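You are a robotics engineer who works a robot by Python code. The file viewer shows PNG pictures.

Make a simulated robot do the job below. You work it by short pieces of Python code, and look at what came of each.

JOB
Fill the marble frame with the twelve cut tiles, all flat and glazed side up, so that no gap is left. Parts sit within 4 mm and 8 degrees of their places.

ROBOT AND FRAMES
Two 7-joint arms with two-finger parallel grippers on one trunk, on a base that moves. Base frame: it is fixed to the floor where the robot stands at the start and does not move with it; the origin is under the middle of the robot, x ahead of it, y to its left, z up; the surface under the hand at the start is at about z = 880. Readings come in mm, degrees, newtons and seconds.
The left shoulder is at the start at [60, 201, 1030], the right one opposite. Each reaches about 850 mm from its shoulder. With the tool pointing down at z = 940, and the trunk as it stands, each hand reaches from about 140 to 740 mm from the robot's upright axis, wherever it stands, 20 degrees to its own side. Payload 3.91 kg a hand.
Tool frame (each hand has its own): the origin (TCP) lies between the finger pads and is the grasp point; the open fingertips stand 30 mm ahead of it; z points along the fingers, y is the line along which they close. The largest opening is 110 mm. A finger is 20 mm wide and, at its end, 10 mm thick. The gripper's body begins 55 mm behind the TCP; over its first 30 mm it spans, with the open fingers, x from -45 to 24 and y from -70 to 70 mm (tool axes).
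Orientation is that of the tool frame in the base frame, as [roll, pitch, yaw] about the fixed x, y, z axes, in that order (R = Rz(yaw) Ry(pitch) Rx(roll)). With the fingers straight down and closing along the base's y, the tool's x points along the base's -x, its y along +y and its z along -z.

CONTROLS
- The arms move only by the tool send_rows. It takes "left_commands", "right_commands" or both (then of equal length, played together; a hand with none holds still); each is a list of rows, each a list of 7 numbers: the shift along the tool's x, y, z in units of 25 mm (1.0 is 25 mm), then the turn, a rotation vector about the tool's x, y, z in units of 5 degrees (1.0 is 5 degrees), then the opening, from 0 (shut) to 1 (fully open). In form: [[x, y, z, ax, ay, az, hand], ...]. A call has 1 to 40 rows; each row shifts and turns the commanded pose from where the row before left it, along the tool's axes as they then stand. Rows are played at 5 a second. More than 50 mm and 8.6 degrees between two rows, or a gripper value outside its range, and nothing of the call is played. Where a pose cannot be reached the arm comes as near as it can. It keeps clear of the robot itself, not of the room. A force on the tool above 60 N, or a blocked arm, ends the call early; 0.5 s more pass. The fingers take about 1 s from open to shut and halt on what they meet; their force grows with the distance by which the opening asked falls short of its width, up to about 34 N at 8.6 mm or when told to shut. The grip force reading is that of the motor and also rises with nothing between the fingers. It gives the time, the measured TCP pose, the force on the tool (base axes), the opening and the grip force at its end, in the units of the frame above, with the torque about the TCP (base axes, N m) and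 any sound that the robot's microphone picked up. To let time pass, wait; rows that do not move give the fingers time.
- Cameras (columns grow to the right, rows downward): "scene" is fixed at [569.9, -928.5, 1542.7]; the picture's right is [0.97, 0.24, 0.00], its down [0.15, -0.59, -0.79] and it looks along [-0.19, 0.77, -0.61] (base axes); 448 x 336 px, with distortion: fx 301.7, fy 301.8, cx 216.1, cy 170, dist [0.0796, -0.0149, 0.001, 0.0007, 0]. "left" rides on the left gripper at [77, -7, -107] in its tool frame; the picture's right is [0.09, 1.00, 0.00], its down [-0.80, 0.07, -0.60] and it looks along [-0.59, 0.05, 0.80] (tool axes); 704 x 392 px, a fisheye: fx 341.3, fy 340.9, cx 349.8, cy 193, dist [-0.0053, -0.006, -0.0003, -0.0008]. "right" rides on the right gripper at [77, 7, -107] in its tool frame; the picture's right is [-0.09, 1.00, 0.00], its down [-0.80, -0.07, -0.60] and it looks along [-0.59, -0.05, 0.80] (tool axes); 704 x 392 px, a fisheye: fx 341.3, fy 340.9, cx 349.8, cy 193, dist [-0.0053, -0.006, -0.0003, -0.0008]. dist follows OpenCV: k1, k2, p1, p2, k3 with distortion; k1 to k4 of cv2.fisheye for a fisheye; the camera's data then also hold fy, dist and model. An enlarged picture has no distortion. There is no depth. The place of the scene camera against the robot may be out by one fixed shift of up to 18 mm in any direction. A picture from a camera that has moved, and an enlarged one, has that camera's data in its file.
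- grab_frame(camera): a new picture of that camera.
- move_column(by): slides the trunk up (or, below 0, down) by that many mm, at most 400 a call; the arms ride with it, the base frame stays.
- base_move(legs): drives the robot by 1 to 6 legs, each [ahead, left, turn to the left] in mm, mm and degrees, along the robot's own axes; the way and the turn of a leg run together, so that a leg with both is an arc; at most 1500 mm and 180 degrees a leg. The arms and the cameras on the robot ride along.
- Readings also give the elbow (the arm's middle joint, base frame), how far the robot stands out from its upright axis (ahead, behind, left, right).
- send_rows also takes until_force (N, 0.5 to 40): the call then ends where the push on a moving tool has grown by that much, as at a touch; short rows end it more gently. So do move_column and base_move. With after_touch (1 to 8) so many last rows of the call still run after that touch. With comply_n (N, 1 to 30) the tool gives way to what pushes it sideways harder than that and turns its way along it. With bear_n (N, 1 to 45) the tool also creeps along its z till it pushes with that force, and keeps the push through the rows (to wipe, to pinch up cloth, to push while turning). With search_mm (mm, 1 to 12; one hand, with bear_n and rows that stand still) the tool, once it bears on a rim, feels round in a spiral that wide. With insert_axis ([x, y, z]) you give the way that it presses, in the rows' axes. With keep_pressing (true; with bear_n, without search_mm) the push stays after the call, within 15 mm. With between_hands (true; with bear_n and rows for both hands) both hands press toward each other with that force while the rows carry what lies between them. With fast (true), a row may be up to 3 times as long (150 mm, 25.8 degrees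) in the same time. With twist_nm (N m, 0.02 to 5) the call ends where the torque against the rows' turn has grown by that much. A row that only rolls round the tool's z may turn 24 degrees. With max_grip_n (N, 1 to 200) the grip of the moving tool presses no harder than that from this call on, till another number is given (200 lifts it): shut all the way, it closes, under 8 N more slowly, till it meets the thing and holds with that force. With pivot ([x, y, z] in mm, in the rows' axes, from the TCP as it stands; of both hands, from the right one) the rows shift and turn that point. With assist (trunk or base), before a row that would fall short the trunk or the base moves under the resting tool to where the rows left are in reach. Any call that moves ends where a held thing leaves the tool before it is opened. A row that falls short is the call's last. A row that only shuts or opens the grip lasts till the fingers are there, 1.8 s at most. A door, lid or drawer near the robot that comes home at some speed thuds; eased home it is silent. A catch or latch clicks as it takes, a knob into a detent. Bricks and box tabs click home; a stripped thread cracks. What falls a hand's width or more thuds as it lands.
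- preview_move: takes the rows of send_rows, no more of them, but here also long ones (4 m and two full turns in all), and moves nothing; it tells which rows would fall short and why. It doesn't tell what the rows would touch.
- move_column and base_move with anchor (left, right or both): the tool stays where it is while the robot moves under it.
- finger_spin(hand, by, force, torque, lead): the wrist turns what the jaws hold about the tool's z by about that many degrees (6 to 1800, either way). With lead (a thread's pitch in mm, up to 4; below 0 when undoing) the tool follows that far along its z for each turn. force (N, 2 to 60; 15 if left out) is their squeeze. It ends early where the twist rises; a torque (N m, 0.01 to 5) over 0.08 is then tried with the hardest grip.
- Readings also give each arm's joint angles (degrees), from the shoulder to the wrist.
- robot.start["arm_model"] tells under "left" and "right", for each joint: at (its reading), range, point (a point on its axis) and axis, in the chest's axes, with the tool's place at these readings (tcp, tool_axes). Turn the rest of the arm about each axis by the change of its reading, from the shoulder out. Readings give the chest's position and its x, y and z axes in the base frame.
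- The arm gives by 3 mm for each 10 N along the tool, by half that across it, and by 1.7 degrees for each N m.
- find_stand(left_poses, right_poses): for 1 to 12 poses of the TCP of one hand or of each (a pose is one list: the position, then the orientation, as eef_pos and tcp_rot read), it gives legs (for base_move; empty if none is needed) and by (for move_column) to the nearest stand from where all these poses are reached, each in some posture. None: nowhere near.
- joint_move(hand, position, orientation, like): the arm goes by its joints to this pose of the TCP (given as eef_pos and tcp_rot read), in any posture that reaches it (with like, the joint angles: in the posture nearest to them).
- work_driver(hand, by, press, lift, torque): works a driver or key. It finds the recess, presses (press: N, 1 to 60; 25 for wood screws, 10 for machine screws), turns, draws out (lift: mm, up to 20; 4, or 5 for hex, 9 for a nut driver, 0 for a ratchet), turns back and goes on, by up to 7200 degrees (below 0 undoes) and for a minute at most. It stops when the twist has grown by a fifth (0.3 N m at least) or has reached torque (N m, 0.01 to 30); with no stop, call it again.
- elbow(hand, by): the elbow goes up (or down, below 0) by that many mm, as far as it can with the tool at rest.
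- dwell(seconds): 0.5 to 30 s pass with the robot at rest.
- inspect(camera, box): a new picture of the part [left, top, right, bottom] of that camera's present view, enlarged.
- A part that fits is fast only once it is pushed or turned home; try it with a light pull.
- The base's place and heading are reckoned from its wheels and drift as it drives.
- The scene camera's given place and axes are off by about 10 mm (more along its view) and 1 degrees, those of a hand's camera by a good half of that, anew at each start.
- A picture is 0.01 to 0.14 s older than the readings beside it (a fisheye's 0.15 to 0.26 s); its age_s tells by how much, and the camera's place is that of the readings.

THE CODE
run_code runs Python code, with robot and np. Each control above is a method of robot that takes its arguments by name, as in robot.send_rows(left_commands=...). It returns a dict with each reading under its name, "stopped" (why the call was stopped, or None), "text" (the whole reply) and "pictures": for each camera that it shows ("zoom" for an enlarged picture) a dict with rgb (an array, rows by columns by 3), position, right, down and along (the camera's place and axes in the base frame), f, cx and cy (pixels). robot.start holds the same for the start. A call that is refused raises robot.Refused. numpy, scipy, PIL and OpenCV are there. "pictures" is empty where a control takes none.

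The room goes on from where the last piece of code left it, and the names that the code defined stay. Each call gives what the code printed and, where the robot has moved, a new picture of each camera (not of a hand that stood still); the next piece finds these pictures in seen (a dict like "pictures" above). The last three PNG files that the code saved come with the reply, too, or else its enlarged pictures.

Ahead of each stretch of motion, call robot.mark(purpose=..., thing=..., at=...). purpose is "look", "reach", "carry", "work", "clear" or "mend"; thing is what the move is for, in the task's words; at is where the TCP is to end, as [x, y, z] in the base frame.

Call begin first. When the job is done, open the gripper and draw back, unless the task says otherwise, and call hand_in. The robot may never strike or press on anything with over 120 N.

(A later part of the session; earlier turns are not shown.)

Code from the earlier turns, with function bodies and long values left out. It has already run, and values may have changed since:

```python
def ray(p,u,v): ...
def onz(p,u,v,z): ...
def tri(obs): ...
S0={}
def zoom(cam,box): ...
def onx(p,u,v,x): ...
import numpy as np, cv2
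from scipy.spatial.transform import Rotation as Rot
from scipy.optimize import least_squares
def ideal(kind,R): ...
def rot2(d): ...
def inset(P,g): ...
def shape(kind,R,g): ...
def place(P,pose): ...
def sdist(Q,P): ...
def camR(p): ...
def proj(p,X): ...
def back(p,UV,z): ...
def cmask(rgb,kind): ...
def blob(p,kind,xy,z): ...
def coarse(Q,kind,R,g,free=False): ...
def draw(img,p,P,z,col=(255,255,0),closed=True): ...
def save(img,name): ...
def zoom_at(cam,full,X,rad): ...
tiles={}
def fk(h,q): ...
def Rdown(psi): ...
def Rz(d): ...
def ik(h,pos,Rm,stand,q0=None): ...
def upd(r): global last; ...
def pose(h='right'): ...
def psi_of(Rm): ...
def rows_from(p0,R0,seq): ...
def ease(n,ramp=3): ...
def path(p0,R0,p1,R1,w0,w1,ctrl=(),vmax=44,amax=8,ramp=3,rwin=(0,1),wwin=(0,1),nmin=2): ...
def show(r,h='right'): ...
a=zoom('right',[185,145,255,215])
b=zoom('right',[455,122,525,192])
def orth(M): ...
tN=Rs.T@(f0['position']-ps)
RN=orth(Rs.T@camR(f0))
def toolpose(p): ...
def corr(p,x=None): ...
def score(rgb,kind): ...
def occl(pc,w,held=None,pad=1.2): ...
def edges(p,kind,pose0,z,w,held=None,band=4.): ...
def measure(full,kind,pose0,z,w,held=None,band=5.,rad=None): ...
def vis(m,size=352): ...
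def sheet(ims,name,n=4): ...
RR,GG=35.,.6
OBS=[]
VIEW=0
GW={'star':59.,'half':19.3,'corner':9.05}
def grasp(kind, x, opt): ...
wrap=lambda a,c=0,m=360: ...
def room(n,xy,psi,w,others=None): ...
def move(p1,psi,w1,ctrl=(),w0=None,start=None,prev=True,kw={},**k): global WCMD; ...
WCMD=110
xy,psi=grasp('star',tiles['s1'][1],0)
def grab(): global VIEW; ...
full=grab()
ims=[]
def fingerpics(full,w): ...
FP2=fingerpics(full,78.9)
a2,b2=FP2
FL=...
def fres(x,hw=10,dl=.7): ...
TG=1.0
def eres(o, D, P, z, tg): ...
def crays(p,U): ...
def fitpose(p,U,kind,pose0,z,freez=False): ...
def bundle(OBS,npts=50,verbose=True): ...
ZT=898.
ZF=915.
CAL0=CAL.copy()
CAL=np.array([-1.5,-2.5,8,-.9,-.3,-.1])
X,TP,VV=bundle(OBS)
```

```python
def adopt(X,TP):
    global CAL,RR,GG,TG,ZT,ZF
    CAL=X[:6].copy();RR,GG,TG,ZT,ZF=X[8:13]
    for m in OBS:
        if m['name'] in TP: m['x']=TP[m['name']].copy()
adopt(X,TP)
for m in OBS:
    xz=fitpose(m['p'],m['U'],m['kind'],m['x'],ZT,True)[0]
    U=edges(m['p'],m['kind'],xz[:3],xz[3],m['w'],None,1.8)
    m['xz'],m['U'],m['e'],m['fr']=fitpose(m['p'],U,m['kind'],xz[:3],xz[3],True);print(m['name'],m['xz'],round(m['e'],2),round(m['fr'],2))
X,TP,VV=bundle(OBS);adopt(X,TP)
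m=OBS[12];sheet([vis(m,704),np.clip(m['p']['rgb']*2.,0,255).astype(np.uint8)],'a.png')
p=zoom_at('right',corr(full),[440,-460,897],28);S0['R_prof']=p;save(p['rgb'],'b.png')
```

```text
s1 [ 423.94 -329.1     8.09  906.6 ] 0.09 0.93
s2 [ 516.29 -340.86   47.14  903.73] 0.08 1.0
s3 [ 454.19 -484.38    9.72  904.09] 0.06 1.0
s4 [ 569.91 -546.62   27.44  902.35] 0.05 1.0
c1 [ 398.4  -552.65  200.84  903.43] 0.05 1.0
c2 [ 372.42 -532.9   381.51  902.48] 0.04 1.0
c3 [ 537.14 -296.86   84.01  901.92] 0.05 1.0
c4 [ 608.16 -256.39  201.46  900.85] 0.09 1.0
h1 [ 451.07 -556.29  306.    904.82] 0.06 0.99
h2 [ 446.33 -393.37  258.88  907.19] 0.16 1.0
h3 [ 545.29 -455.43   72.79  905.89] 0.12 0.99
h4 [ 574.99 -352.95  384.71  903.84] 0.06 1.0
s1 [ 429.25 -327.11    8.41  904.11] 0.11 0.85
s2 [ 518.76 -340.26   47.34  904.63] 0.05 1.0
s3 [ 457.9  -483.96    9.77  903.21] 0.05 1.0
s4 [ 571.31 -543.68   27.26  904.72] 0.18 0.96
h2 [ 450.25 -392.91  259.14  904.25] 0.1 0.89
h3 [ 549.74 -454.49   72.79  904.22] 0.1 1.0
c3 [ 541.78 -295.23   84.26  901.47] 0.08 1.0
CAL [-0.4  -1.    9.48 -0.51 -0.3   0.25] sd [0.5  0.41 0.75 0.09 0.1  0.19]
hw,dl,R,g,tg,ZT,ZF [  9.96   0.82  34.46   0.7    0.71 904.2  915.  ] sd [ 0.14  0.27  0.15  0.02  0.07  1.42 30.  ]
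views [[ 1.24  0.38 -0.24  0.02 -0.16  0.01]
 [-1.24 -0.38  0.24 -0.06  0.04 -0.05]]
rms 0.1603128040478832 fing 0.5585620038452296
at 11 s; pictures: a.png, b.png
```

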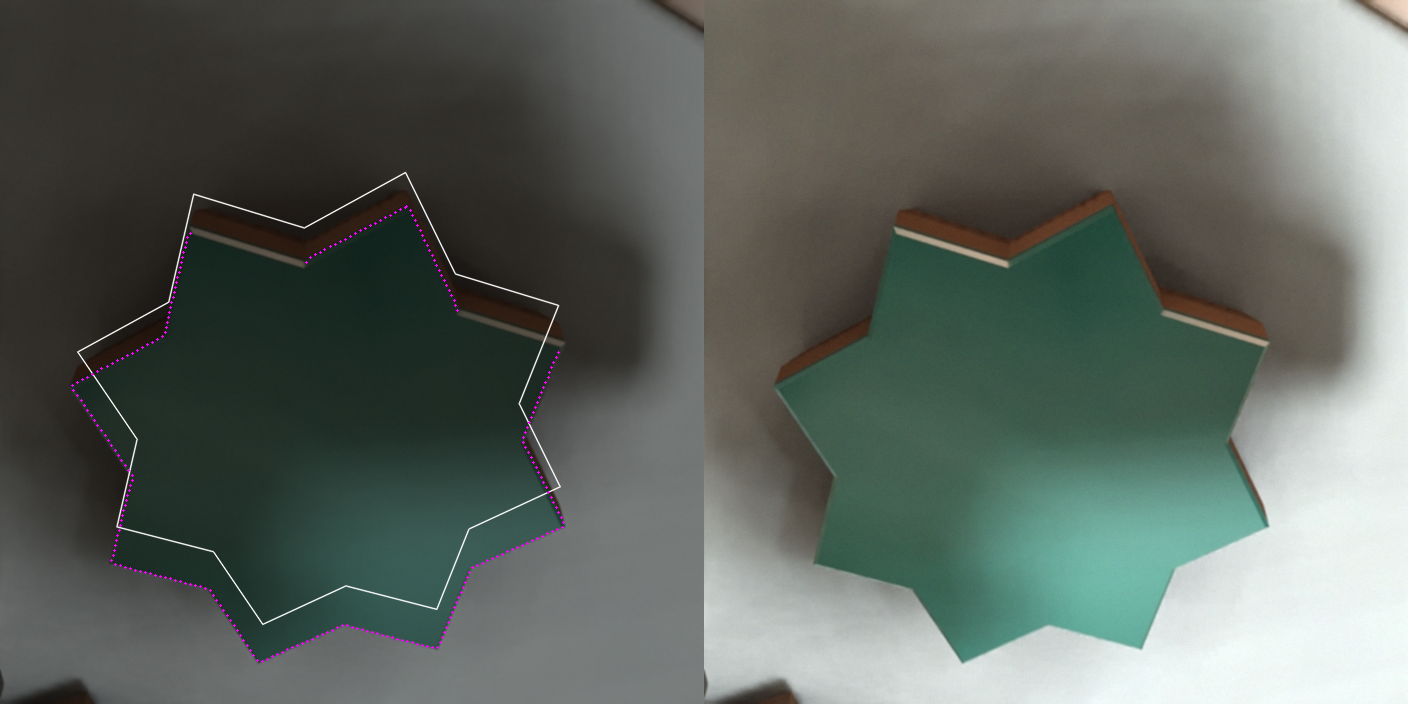

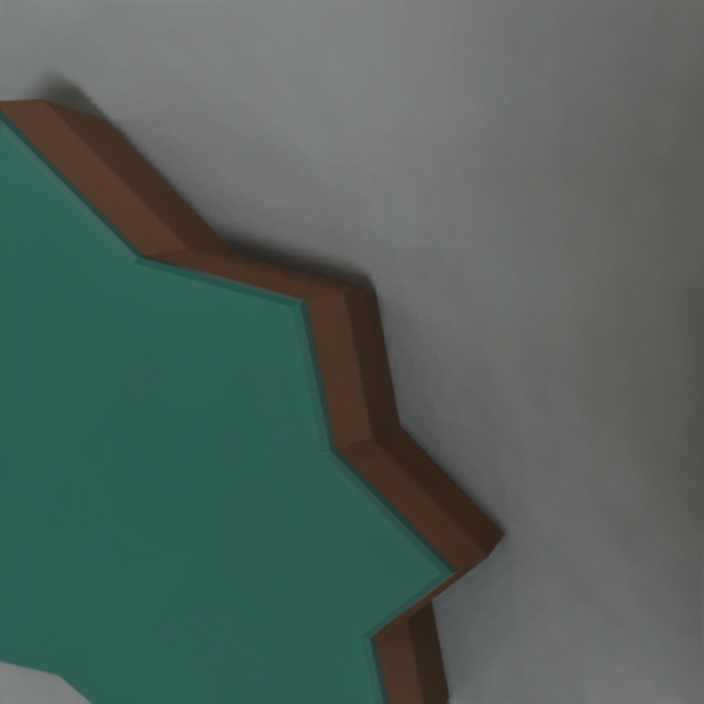

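```python
pc=corr(S0['R_prof']);x=OBS[14]['xz'];print(x)
def prof(uv,x):
    P=place(shape('star',RR,GG),x);out=[]
    i=np.linalg.norm(proj(pc,np.c_[P,np.full(16,x[3])])-uv[0],axis=1).argmin()
    for u in uv:
        s=least_squares(lambda y:(proj(pc,np.r_[place(shape('star',RR,GG+y[0]),x)[i],x[3]-y[1]])-u).ravel(),[0,5]);out.append(s.x)
    return np.array(out)
print(prof([(447,572),(455,573),(490,553),(503,534)],x))
print(prof([(328,452),(335,451),(373,437),(401,425)],x))
print(prof([(297,305),(303,299),(345,291),(376,292)],x))
# frame from the left camera
p=S0['L_top']
for z in (920,925):
    C=back(p,[(90,167),(581,212),(517,590),(122,562)],z);print(z,C,np.linalg.norm(C-np.roll(C,1,0),axis=1),C.mean(0),coarse(blob(p,'cross',[450,304],z),'cross',35,.7,True))
p=S0['L_frame']
top=back(p,[(594,241),(331,590)],922)
for T,u in zip(top,[(560,239),(315,577)]):
    s=least_squares(lambda y:(proj(p,T-[0,0,y[0]])-u).ravel(),[10]);print('wall',s.x,s.fun)
T=back(p,[(148,131)],922)[0];s=least_squares(lambda y:(proj(p,T-[0,0,y[0]])-(100,111)).ravel(),[10]);print('outer',s.x,s.fun)
p=S0['L_c'];T=back(p,[(116,373)],922)[0];s=least_squares(lambda y:(proj(p,T-[0,0,y[0]])-(85,345)).ravel(),[10]);print('cross upright',s.x,s.fun)
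s=least_squares(lambda y:(proj(p,T-[0,-y[1],y[0]])-(76,331)).ravel(),[10,0]);print('cross foot',s.x,s.fun)
for u,v in [((180,200),(90,167)),((594,241),(581,212)),((331,590),(517,590))]: print(tri([(S0['L_frame'],*u),(S0['L_top'],*v)]))
for u,v in [((118,374),(224,399)),((493,163),(335,307)),((578,412),(435,413)),((220,598),(326,496))]: print(tri([(S0['L_c'],*u),(S0['L_top'],*v)]))
```

```text
[ 457.9  -483.96    9.77  903.21]
[[ 0.23 -0.05]
 [-0.22  0.2 ]
 [ 0.06  7.26]
 [ 1.32 13.04]]
[[-0.17 -0.46]
 [-0.84 -0.41]
 [-0.42  6.16]
 [ 0.75 12.65]]
[[ 0.23  0.07]
 [-0.55 -0.08]
 [-0.33  6.28]
 [ 1.07 12.99]]
920 [[372.48 225.44 920.  ]
 [373.36 365.57 920.  ]
 [513.63 364.64 920.  ]
 [513.11 224.12 920.  ]] [140.63 140.14 140.28 140.52] [443.15 294.94 920.  ] (array([444.75, 295.47,  -0.23,  35.14,   0.65]), np.float64(0.14346698169581382))
925 [[370.68 226.78 925.  ]
 [371.54 364.79 925.  ]
 [509.69 363.88 925.  ]
 [509.18 225.49 925.  ]] [138.5  138.01 138.15 138.39] [440.27 295.23 925.  ] (array([441.86, 295.75,  89.77,  34.6 ,   0.64]), np.float64(0.14128983386123292))
wall [10.95] [ 3.24 -8.98]
wall [8.92] [ 0.22 -0.26]
outer [27.2] [ 0.21 -0.48]
cross upright [7.84] [-1.85  2.32]
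cross foot [13.32  2.2 ] [-0.  0.]
(array([373.83, 225.12, 918.67]), [np.float64(0.8), np.float64(0.8)])
(array([375.42, 366.28, 916.25]), [np.float64(0.7), np.float64(0.7)])
(array([515.97, 365.09, 917.13]), [np.float64(0.1), np.float64(0.1)])
(array([445.03, 261.5 , 920.17]), [np.float64(0.9), np.float64(0.9)])
(array([411.05, 295.82, 919.15]), [np.float64(1.3), np.float64(1.3)])
(array([445.08, 329.31, 919.53]), [np.float64(1.2), np.float64(1.2)])
(array([479.07, 295.1 , 920.44]), [np.float64(0.5), np.float64(0.5)])
at 11 s; pictures: none, as the robot has not moved
```

```python
RR=34.8
m=OBS[12];xz=fitpose(m['p'],m['U'],'star',m['x'],ZT,True)[0];print(xz)
xy,psi=grasp('star',xz,0);tgt=[*xy,xz[3]+30-5.5]
robot.mark(purpose='reach',thing='star tile',at=tgt)
r=move(tgt,wrap(psi),72,ctrl=[[*xy,tgt[2]+25]],start=toolpose(full),vmax=14,ramp=2)
full=grab();print(toolpose(full)[0])
m=measure(full,'star',xz[:3],xz[3],72);print(m['xz'],m['e'],m['fr']);m.update(name='s1',view=VIEW);OBS.append(m)
def intool(m):
    pt,Rt=toolpose(m['p']);x=m['xz'];return Rt.T@(np.array([x[0],x[1],x[3]])-pt),wrap(x[2]-psi_of(Rt))
print(intool(m))
def vis(m,size=352):
    im=np.clip(m['p']['rgb']*1.5,0,255).astype(np.uint8);draw(im,corr(m['p']),place(shape(m['kind'],RR,GG),m['xz']),m['xz'][3],(255,255,255))
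    for u in m['U']: cv2.circle(im,(int(round(u[0])),int(round(u[1]))),1,(255,0,255),-1)
    return cv2.resize(im,(size,size),interpolation=cv2.INTER_AREA)
save(vis(m,704),'a.png')
```

```text
[ 429.95 -326.79    8.41  902.6 ]
6 rows stopped: None | t 13.0 | pos [429.2, -328.0, 927.7] rot [-180.0, 0.1, -149.2] F [0.6, 0.2, 0.0] w 72.2 gf 0.0 q [-9.1, -8.8, -78.9, 116.0, -20.1, 48.0, -51.5]
[ 429.27 -326.88  925.81]
[ 432.29 -322.18   11.69  902.93] 0.2527711480499577 0.27586206896551724
(array([-5.06,  2.49, 22.86]), np.float64(-19.12766403905067))
at 13 s; pictures: scene, right, a.png
```

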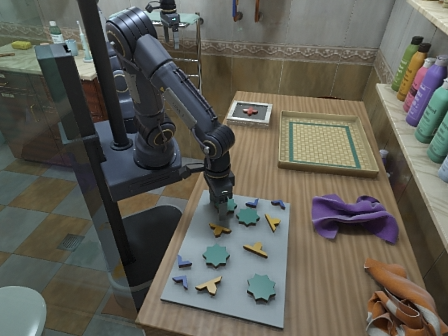

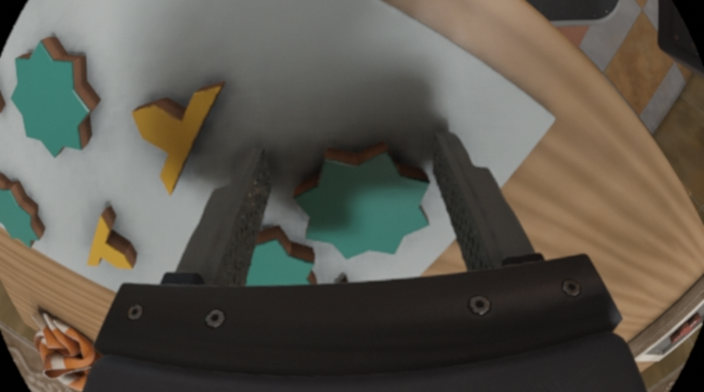

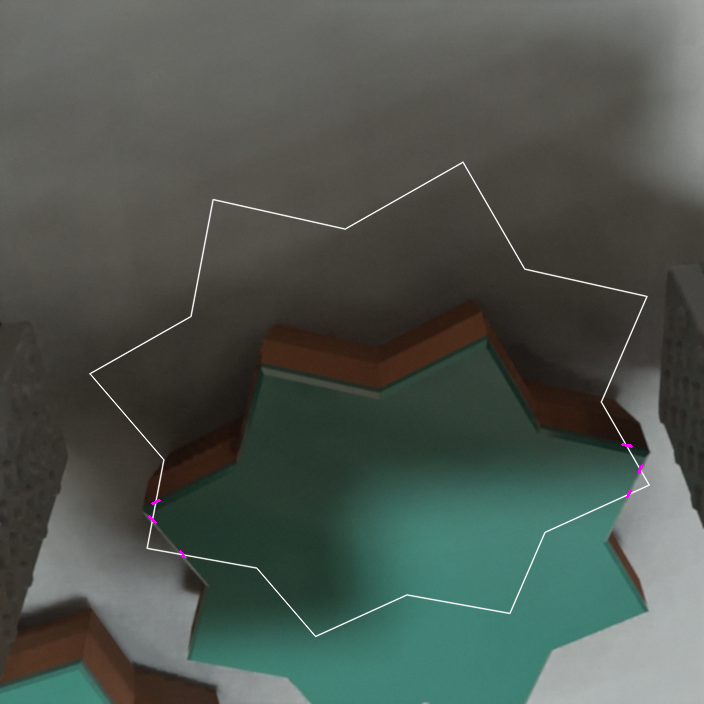

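```python
OBS.pop()
print(Rot.from_matrix(toolpose(full)[1]).as_euler('xyz',degrees=True), full['position'], full['along'])
im=full['rgb'].copy()
for n,x in TP.items(): draw(im,corr(full),place(shape(tiles[n][0],RR,GG),x),ZT,(255,0,0))
save(cv2.resize(im,None,fx=2,fy=2),'a.png')
for n in ['s1','s3','h2','h3']:
    k=tiles[n][0];P=place(shape(k,RR,GG),TP[n]);p=zoom_at('right',corr(full),[*P.mean(0),ZT],65)
    x0=coarse(blob(corr(p),k,P.mean(0),ZT),k,RR,GG)[0]
    m=measure(full,k,x0,903,72);print(n,TP[n],m['xz'],m['e'],m['fr'])
print(r['text'])
```

```text
[-179.99   -0.13 -149.19] [ 359.8 -360.4 1032.9] [ 0.54  0.26 -0.8 ]
s1 [ 427.43 -327.89    8.72] [ 455.31 -304.11   30.91  901.23] 0.25197373081678 0.35799522673031026
s3 [ 456.23 -483.96    9.73] [ 457.81 -486.07    9.87  900.03] 0.08968166211380249 0.9375
h2 [ 449.34 -393.41  259.03] [ 450.   -393.77  259.04  900.91] 0.10383132007460102 0.9969788519637462
h3 [ 548.84 -455.33   72.83] [ 549.9  -455.55   72.79  901.4 ] 0.15651399279667066 0.9845360824742269
clock: 13.0
left_eef_pos: [53.7, 455.6, 1143.4]
left_tcp_rot: [179.9, -0.1, -140.8]
left_contact_force: [-0.5, -0.1, -0.4]
left_torque: [-0.01, 0.01, -0.04]
left_width: 109.9
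left_gripper_force: 0.0
left_joint angles: [-21.3, -7.7, -18.7, 96.5, -22.5, 91.8, 2.3]
left_elbow: [-193.9, 268.2, 1338.8]
right_eef_pos: [429.2, -328.0, 927.7]
right_tcp_rot: [-180.0, 0.1, -149.2]
right_contact_force: [0.6, 0.2, 0.0]
right_torque: [-0.01, 0.0, 0.01]
right_width: 72.2
right_gripper_force: 0.0
right_joint angles: [-9.1, -8.8, -78.9, 116.0, -20.1, 48.0, -51.5]
right_elbow: [213.7, -243.8, 1340.2]
right joints allow a turn about the tool's z of: [230.0, -160.0]
trunk travel left (down, up): [-474.0, 116.0]
robot x, y, heading: [-0.8, 0.5, 39.3]
stands out: [375.0, 287.0, 394.0, 584.0]
chest position: [2.2, -1.0, 1029.9]
chest axes: [[0.7754, 0.6315, -0.0004], [-0.6315, 0.7754, 0.0003], [0.0005, 0.0, 1.0]]
at 13 s; pictures: a.png
```

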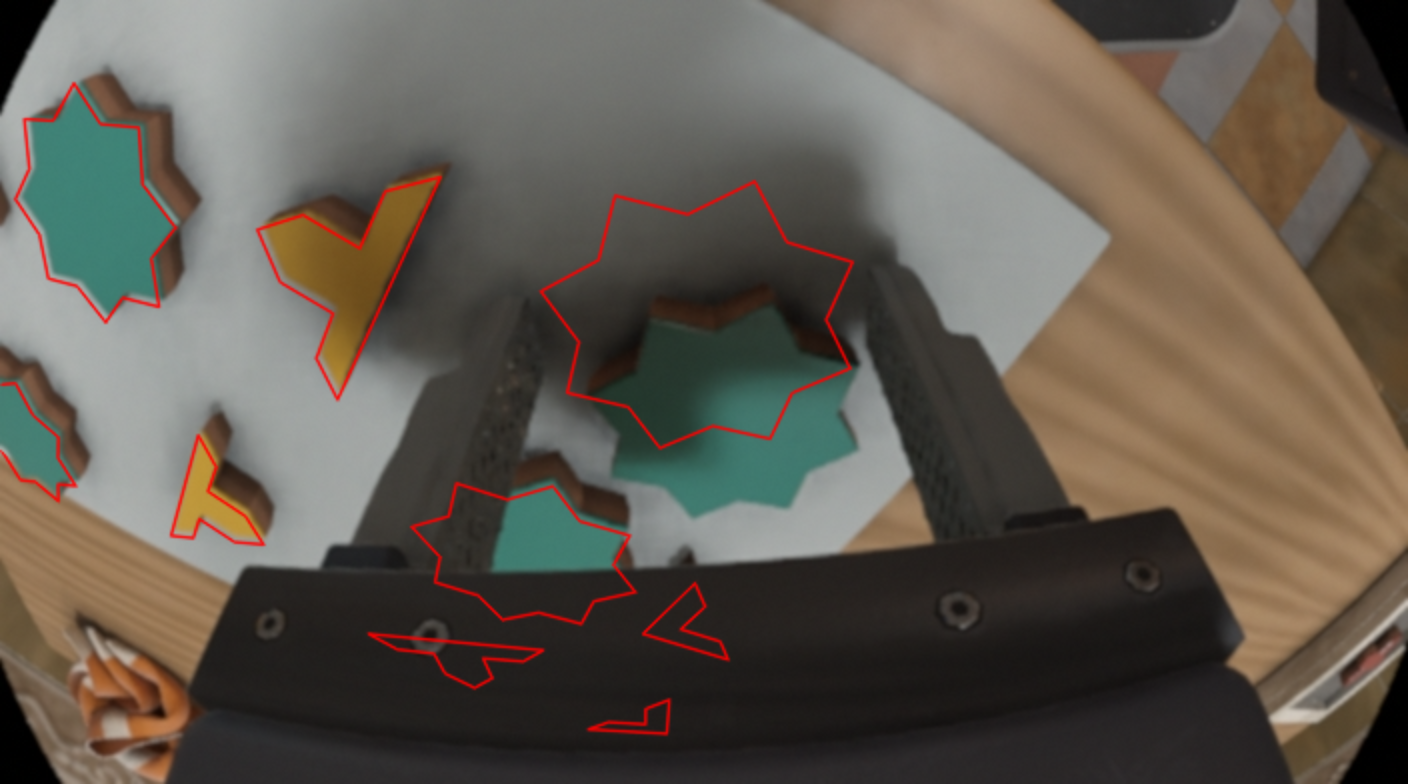

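```python
ims=[]
for n in ['s1','s3','h2','h3','s4']:
    k=tiles[n][0]
    if n=='s1':
        p=zoom('right',[280,130,445,270]);x0=coarse(back(corr(p),edges(p,'star',[452,-310,8],902,72,band=12),902)[:,:2],k,RR,GG)[0];print(x0)
    else: x0=TP[n]
    m=measure(full,k,x0,902,72,band=6);print(n,m['xz'],m['e'],m['fr']);ims.append(vis(m))
    m.update(name=n if n!='s1' else 's1b',view=VIEW);OBS.append(m)
sheet(ims,'a.png')
X,TP,VV=bundle(OBS);adopt(X,TP)
```

```text
[ 450.3  -309.89   11.03]
s1 [ 450.71 -309.48   10.78  900.77] 0.14495124223475525 0.7573770491803279
s3 [ 457.79 -486.1     9.87  900.04] 0.08728985978072457 0.9310344827586207
h2 [ 449.99 -393.76  259.04  900.93] 0.11432770275372185 0.9938650306748467
h3 [ 549.75 -455.4    72.79  901.52] 0.15505540024031134 0.984251968503937
s4 [ 570.04 -544.27   27.23  902.69] 0.16936091571258605 0.8347578347578347
CAL [-0.61 -1.1   9.46 -0.54 -0.22  0.24] sd [0.48 0.38 0.74 0.07 0.08 0.18]
hw,dl,R,g,tg,ZT,ZF [  9.96   0.78  34.57   0.74   0.92 902.37 915.  ] sd [ 0.14  0.27  0.12  0.02  0.05  1.09 30.  ]
views [[ 1.19  0.16 -0.22  0.03 -0.17  0.07]
 [-1.45 -0.35 -0.7  -0.03  0.    0.01]
 [ 0.26  0.19  0.93 -0.05  0.05 -0.13]]
rms 0.16110681345236894 fing 0.529926598254241
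at 13 s; pictures: a.png
```

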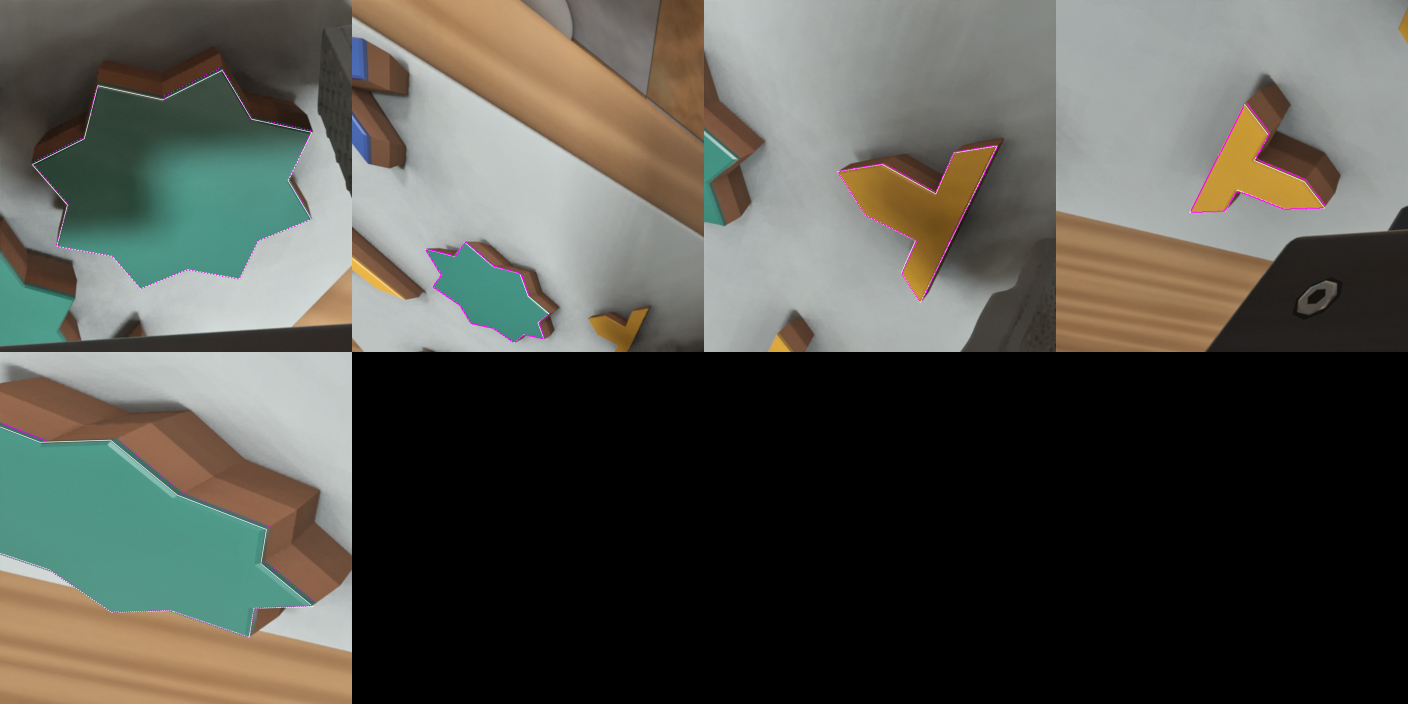

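```python
for n in tiles: tiles[n][1]=TP[n if n!='s1' else 's1b'].copy()
m=[m for m in OBS if m['name']=='s1b'][0]
xz=fitpose(m['p'],m['U'],'star',m['x'],ZT,True)[0];m['xz']=xz;print(xz,intool(m))
xy,psi=grasp('star',xz,0);tgt=[*xy,xz[3]+30-5.5];print(room('s1',xy,psi,78))
pt,Rt=toolpose(full);d=Rt.T@(np.array(tgt)-pt)
assert room('s1',xy,psi,78)[0]>2
robot.mark(purpose='mend',thing='star tile that has shifted',at=tgt)
r=move(tgt,wrap(psi),72,ctrl=[pt+Rt@[d[0]*.1,d[1]*1.1,0],pt+Rt@[d[0]*.4,d[1],0]],start=(pt,Rt),vmax=8,ramp=2)
full=grab();print(toolpose(full)[0])
m=measure(full,'star',xz[:3],xz[3],72);print(m['xz'],m['e'],m['fr'],intool(m));save(vis(m,704),'a.png')
```

```text
[ 450.09 -309.83   10.8   901.56] (array([-26.67,   3.98,  24.19]), np.float64(-20.014730146047953))
(np.float64(2.1), 's2')
6 rows stopped: None | t 14.5 | pos [449.8, -309.8, 927.3] rot [-179.8, 0.2, -146.9] F [-0.3, -0.6, 0.9] w 72.2 gf 0.1 q [-21.2, -7.3, -86.8, 115.0, -20.2, 48.1, -49.4]
[ 449.92 -309.92  926.96]
[ 451.79 -309.98   11.05  903.29] 0.108963761108261 0.8043478260869565 (array([-1.54, -1.04, 23.67]), np.float64(-22.072297104460205))
at 15 s; pictures: scene, right, a.png
```

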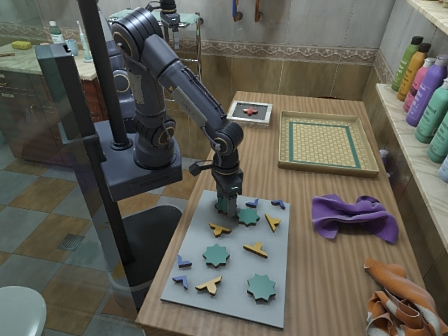

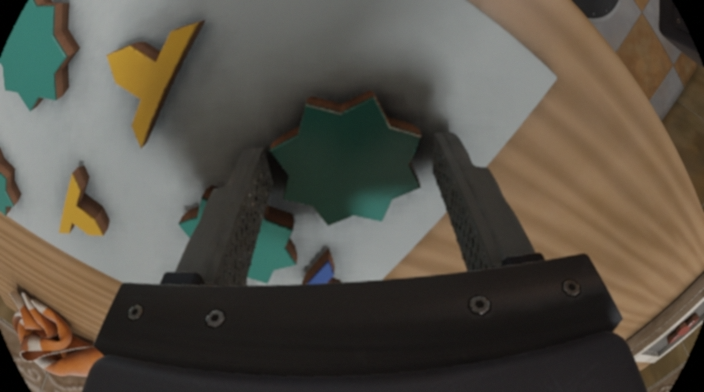

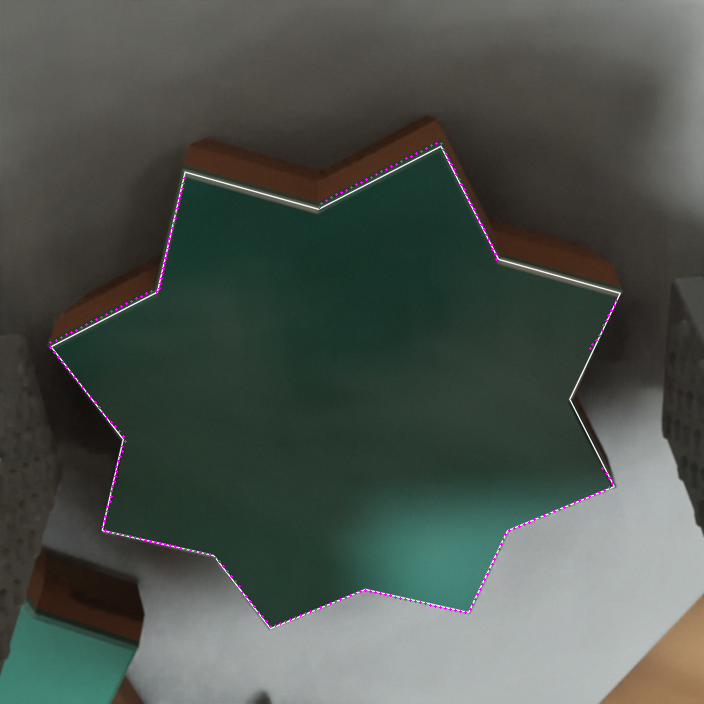

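```python
robot.mark(purpose='reach',thing='star tile',at=tgt)
r=upd(robot.send_rows(right_commands=[[0,0,0,0,0,0,0]],max_grip_n=15));WCMD=0;show(r)
full=grab();print(toolpose(full)[0])
m=measure(full,'star',m['xz'][:3],m['xz'][3],r['right_width']);print(m['xz'],m['e'],m['fr'],intool(m));save(vis(m,704),'a.png')
FP3=fingerpics(full,r['right_width'])
```

```text
stopped: None | t 16.0 | pos [449.5, -310.3, 927.8] rot [-179.8, 0.4, -147.0] F [-1.3, 0.1, -0.3] w 59.8 gf 13.7 q [-19.6, -7.4, -85.2, 115.1, -20.2, 48.0, -49.5]
[ 449.23 -309.19  927.07]
[ 449.67 -308.94   10.1   903.48] 0.10838760930484276 0.7675840978593272 (array([-0.39,  0.04, 23.6 ]), np.float64(-22.88817244107227))
at 16 s; pictures: scene, right, a.png, f.png
```

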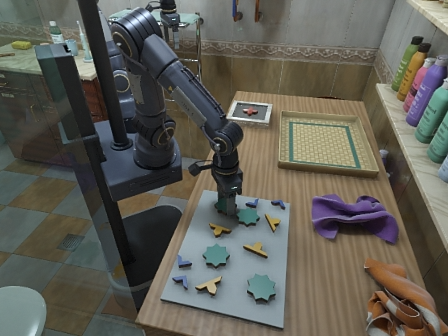

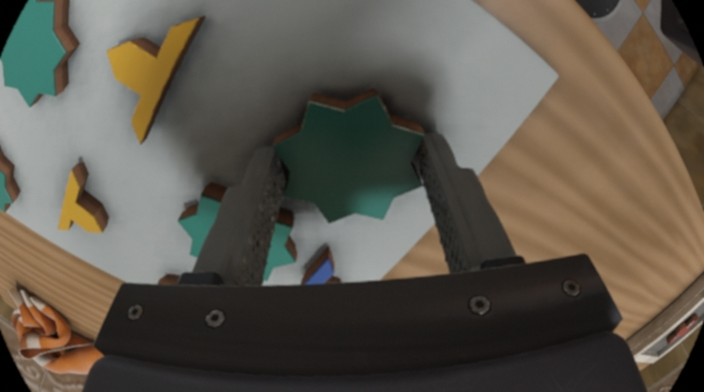

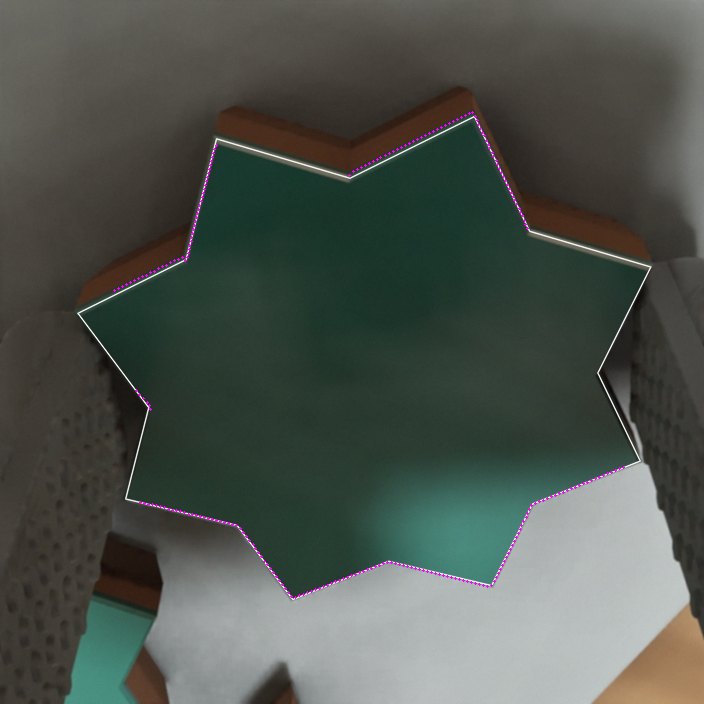

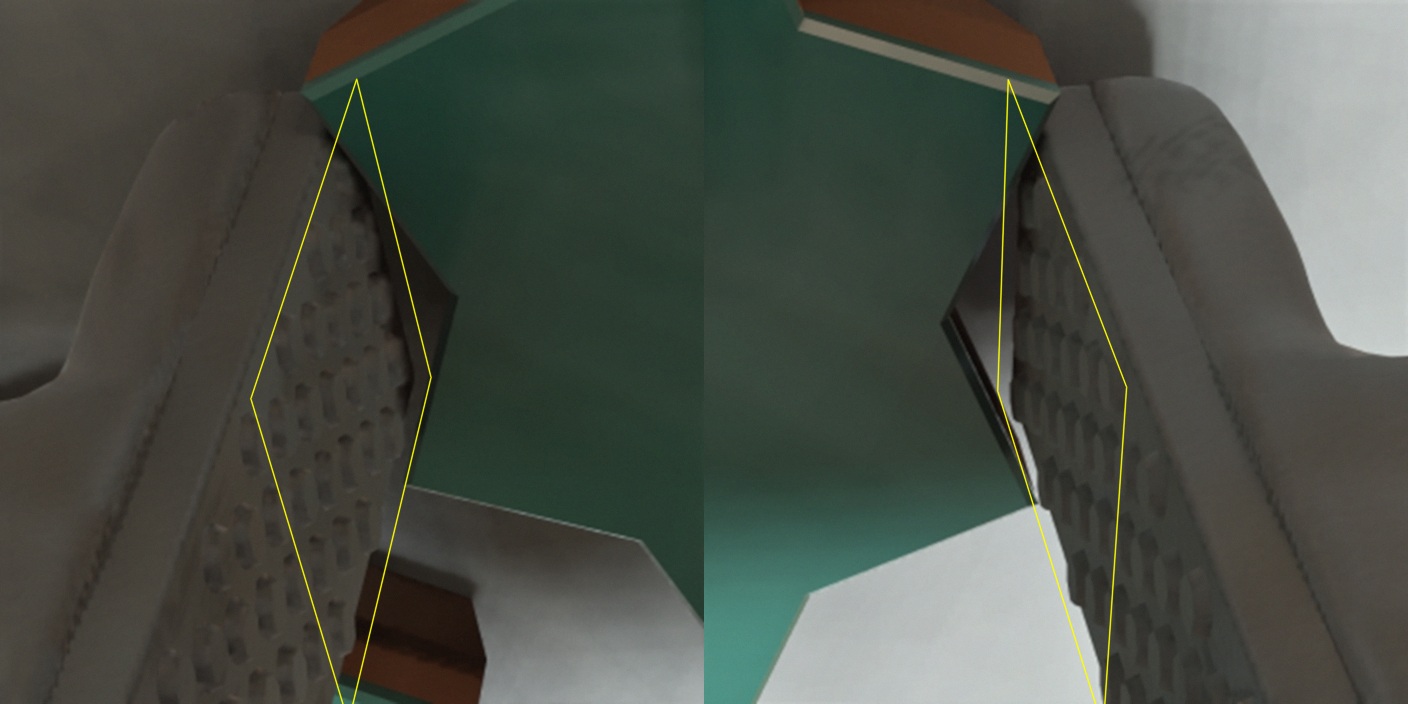

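```python
m.update(name='s1c',view=VIEW);HM=m
FC=np.array([454,281,-2.]);ZF=917.
def slot(kind,i,F=None):
    F=FC if F is None else F
    o={'star':(-RR,-RR),'half':(-2*RR,0),'corner':(-2*RR,-2*RR)}[kind]
    return np.r_[place(np.array([o]),[F[0],F[1],F[2]+90*i])[0],F[2]+90*i]
sl=slot('star',2);psi=FC[2]+22.5+45
pt,Rt=toolpose(full);tgt=np.array([sl[0],sl[1],ZF+75])
robot.mark(purpose='carry',thing='star tile',at=[sl[0],sl[1],ZF+31])
r=move(tgt,psi,0,ctrl=[pt+[0,0,45],np.r_[pt[:2],1015],np.r_[tgt[:2]*.85+pt[:2]*.15,1015]],start=(pt,Rt))
full=grab();print(toolpose(full)[0])
```

```text
19 rows stopped: None | t 20.4 | pos [488.0, 316.7, 993.3] rot [180.0, 0.1, -114.4] F [0.0, 1.0, -1.5] w 59.8 gf 13.0 q [-25.3, 49.7, -10.8, 61.1, -11.2, 76.1, -5.3]
[487.24 316.55 992.6 ]
at 20 s; pictures: scene, right
```

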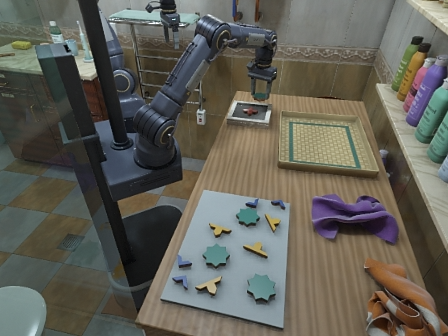

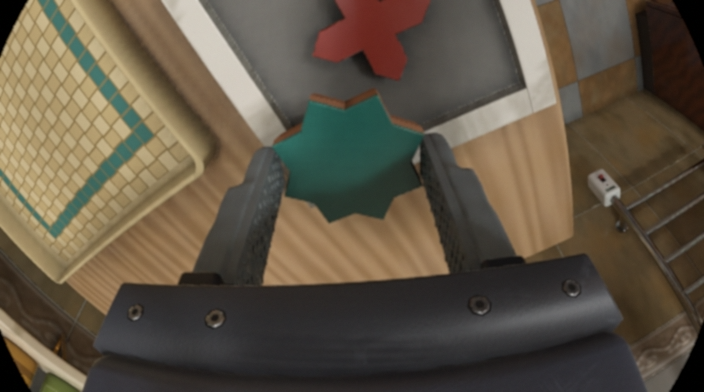

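```python
def heldmeasure(full,kind,rel,w):
    pt,Rt=toolpose(full);c=pt+Rt@rel[0]
    m=measure(full,kind,[c[0],c[1],rel[1]+psi_of(Rt)],c[2],w,band=4);return m
def heldhull(full,kind,rel,pad=1.2):
    pt,Rt=toolpose(full);c=pt+Rt@rel[0];P=place(shape(kind,RR,GG-pad),[c[0],c[1],rel[1]+psi_of(Rt)])
    return np.vstack([np.c_[P,np.full(len(P),c[2]+dz)] for dz in(1,-13.5)])
REL=intool(HM);hm=heldmeasure(full,'star',REL,59.8);print(intool(hm),hm['e'],hm['fr']);REL=intool(hm)
HH=heldhull(full,'star',REL)
p=zoom('right',[290,0,450,100]);x0=coarse(blob(corr(p),'cross',FC[:2],ZF),'cross',RR,GG)[0];print(x0)
mc=measure(full,'cross',x0,ZF,59.8,HH);print(mc['xz'],mc['e'],mc['fr']);mc.update(name='X',view=VIEW,lvl=1)
sheet([vis(hm,704),vis(mc,704)],'a.png')
pw=zoom('right',[150,0,570,170]);im=pw['rgb'].copy()
for h in (2*RR+GG,2*RR+GG+18): draw(im,corr(pw),place(np.array([[1,1],[-1,1],[-1,-1],[1,-1]])*h,mc['xz']),mc['xz'][3]-3,(255,0,0))
save(im,'b.png')
```

```text
(array([-0.57, -0.1 , 23.92]), np.float64(-22.954812855538762)) 0.13765828897199972 0.8639455782312925
[453.   278.37  88.21]
[453.13 278.23  88.24 916.15] 0.0504751752928733 0.9802816901408451
at 20 s; pictures: a.png, b.png
```

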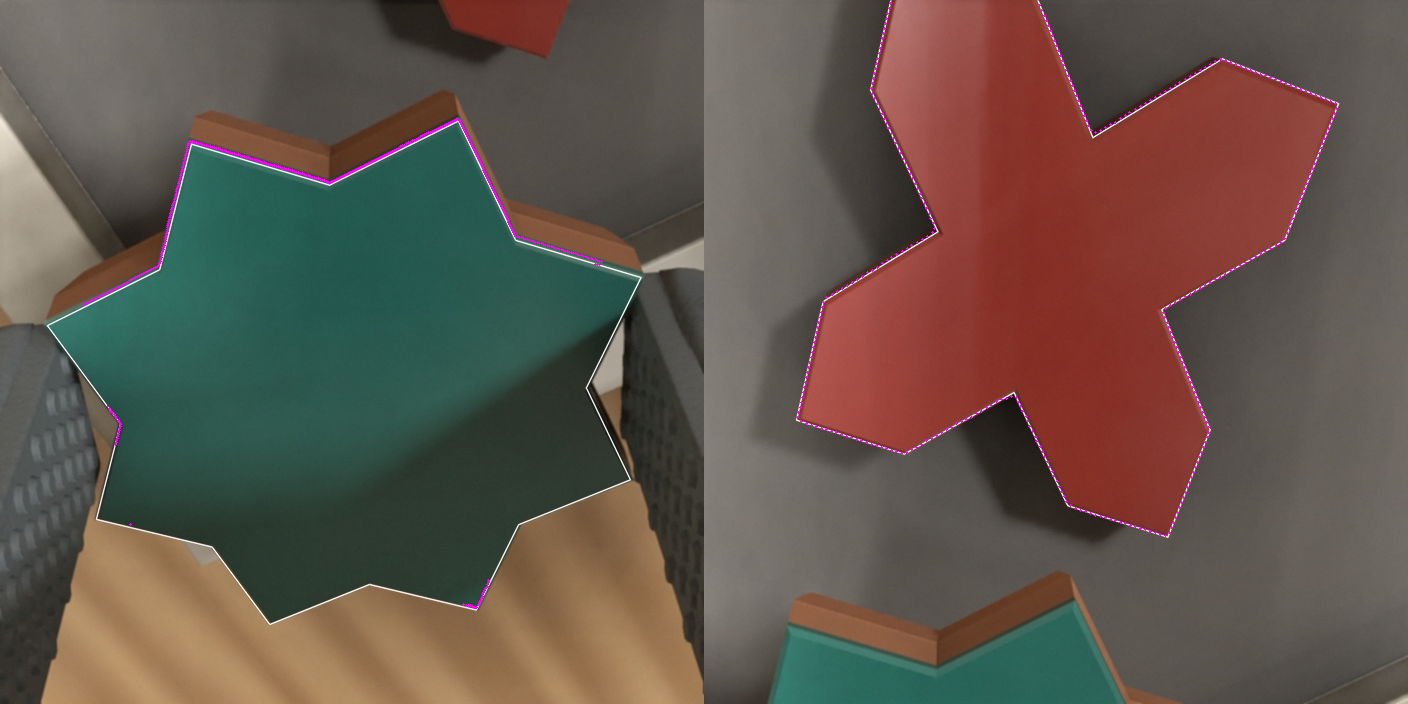

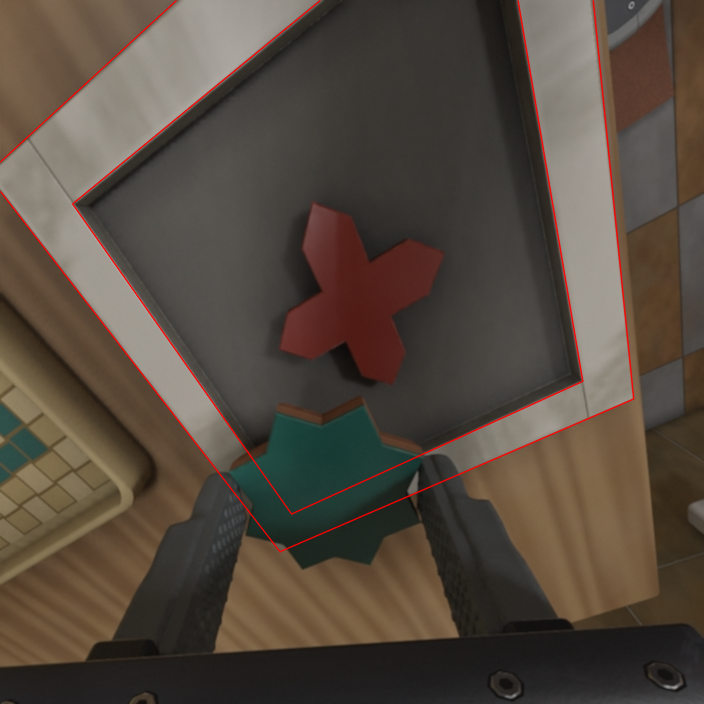

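```python
OBS.append(mc)
FC=np.array([mc['xz'][0],mc['xz'][1],wrap(mc['xz'][2],0,90)]);ZF=mc['xz'][3];print(FC,ZF)
def aim(kind,rel,sl,ztop,psi_near):
    psi=wrap(sl[2]-rel[1],psi_near,45 if kind=='star' else 360)
    return np.array([sl[0],sl[1],ztop])-Rdown(psi)@rel[0],psi
sl=slot('star',2);tgt,psi=aim('star',REL,sl,ZF+15,65)
robot.mark(purpose='carry',thing='star tile',at=tgt-[0,0,9])
r=move(tgt,psi,0,ctrl=[tgt+[0,0,15]],start=toolpose(full),vmax=12,ramp=2)
full=grab();print(toolpose(full)[0],tgt)
HH=heldhull(full,'star',REL)
mc=measure(full,'cross',FC,ZF,59.8,HH);print(mc['xz'],mc['e'],mc['fr']);mc.update(name='X',view=VIEW,lvl=1);OBS.append(mc)
hm=heldmeasure(full,'star',REL,59.8);print(intool(hm),hm['xz'])
F=np.array([mc['xz'][0],mc['xz'][1],wrap(mc['xz'][2],0,90)]);print('slot',slot('star',2,F))
sheet([vis(hm,704),vis(mc,704)],'a.png')
```

```text
[453.13 278.23  -1.76] 916.147799162852
5 rows stopped: None | t 22.3 | pos [489.2, 308.0, 957.2] rot [-179.7, 0.6, -113.9] F [-0.4, 0.5, -0.2] w 59.8 gf 12.8 q [-24.0, 50.1, -10.8, 66.7, -11.7, 69.3, -5.7]
[489.61 308.07 957.73] [488.43 311.24 955.06]
[454.19 275.84  -1.72 917.15] 0.05914700500635706 1.0
(array([-0.33, -0.11, 23.53]), np.float64(-22.985175953369406)) [489.95 308.45  43.23 934.2 ]
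slot [489.78 309.35 178.28]
at 22 s; pictures: scene, right, a.png
```

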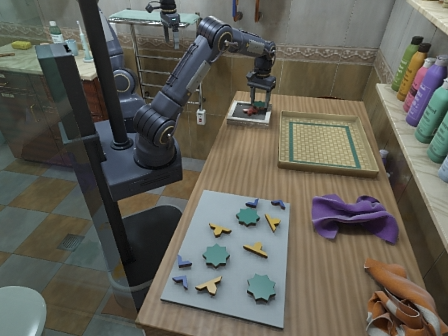

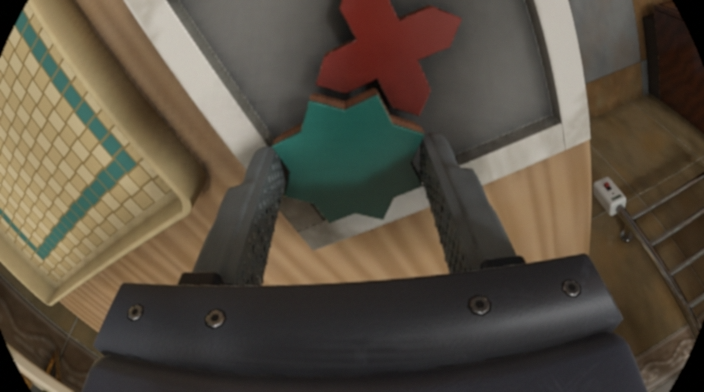

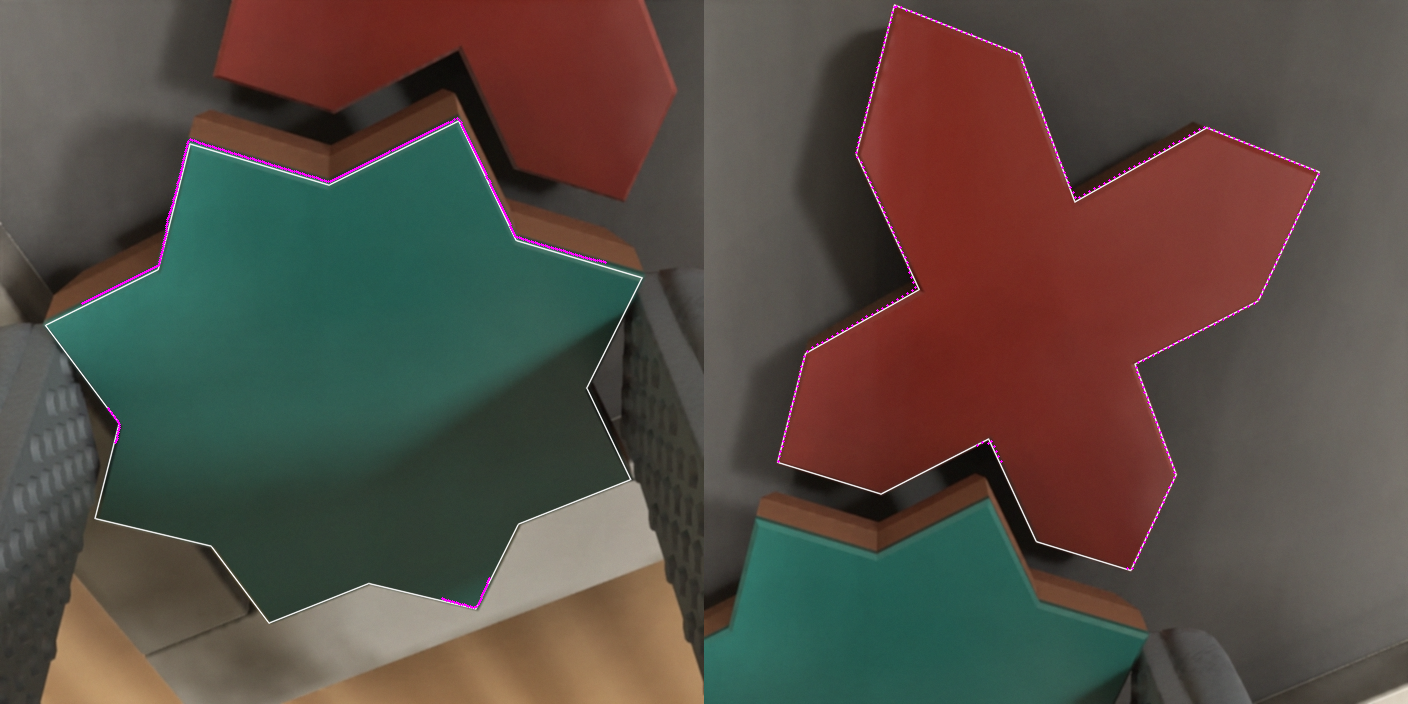

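```python
REL=intool(hm)
sl=slot('star',2,F);tgt,psi=aim('star',REL,sl,mc['xz'][3]+4.5,65)
pt,Rt=toolpose(full)
robot.mark(purpose='carry',thing='star tile',at=tgt)
Rg=Rot.from_rotvec(.5*Rot.from_matrix(Rt@Rdown(psi_of(Rt)).T).as_rotvec()).as_matrix()@Rdown(psi)
r=move(tgt,Rg,0,ctrl=[tgt+[0,0,10]],start=(pt,Rt),vmax=3.5,ramp=1.5,kw=dict(until_force=4))
full=grab();print(toolpose(full)[0],tgt)
HH=heldhull(full,'star',REL)
mc=measure(full,'cross',F,ZF,59.8,HH);print(mc['xz'],mc['e'],mc['fr']);mc.update(name='X',view=VIEW,lvl=1);OBS.append(mc)
hm=heldmeasure(full,'star',REL,59.8);print(intool(hm),hm['xz'])
F=np.array([mc['xz'][0],mc['xz'][1],wrap(mc['xz'][2],0,90)]);print('slot',slot('star',2,F))
sheet([vis(hm,704),vis(mc,704)],'a.png')
```

```text
5 rows stopped: None | t 23.6 | pos [491.8, 310.8, 943.7] rot [179.7, 0.1, -113.9] F [0.2, 0.3, -1.2] w 59.8 gf 12.9 q [-23.3, 51.5, -10.6, 66.5, -11.4, 68.5, -6.0]
[490.83 310.92 943.57] [489.54 309.1  945.19]
[454.63 278.34  -1.76 912.82] 0.051176783539569635 1.0
(array([-0.22, -0.21, 23.08]), np.float64(-23.218798030803583)) [491.   311.07  42.99 920.49]
slot [490.25 311.83 178.24]
at 24 s; pictures: scene, right, a.png
```

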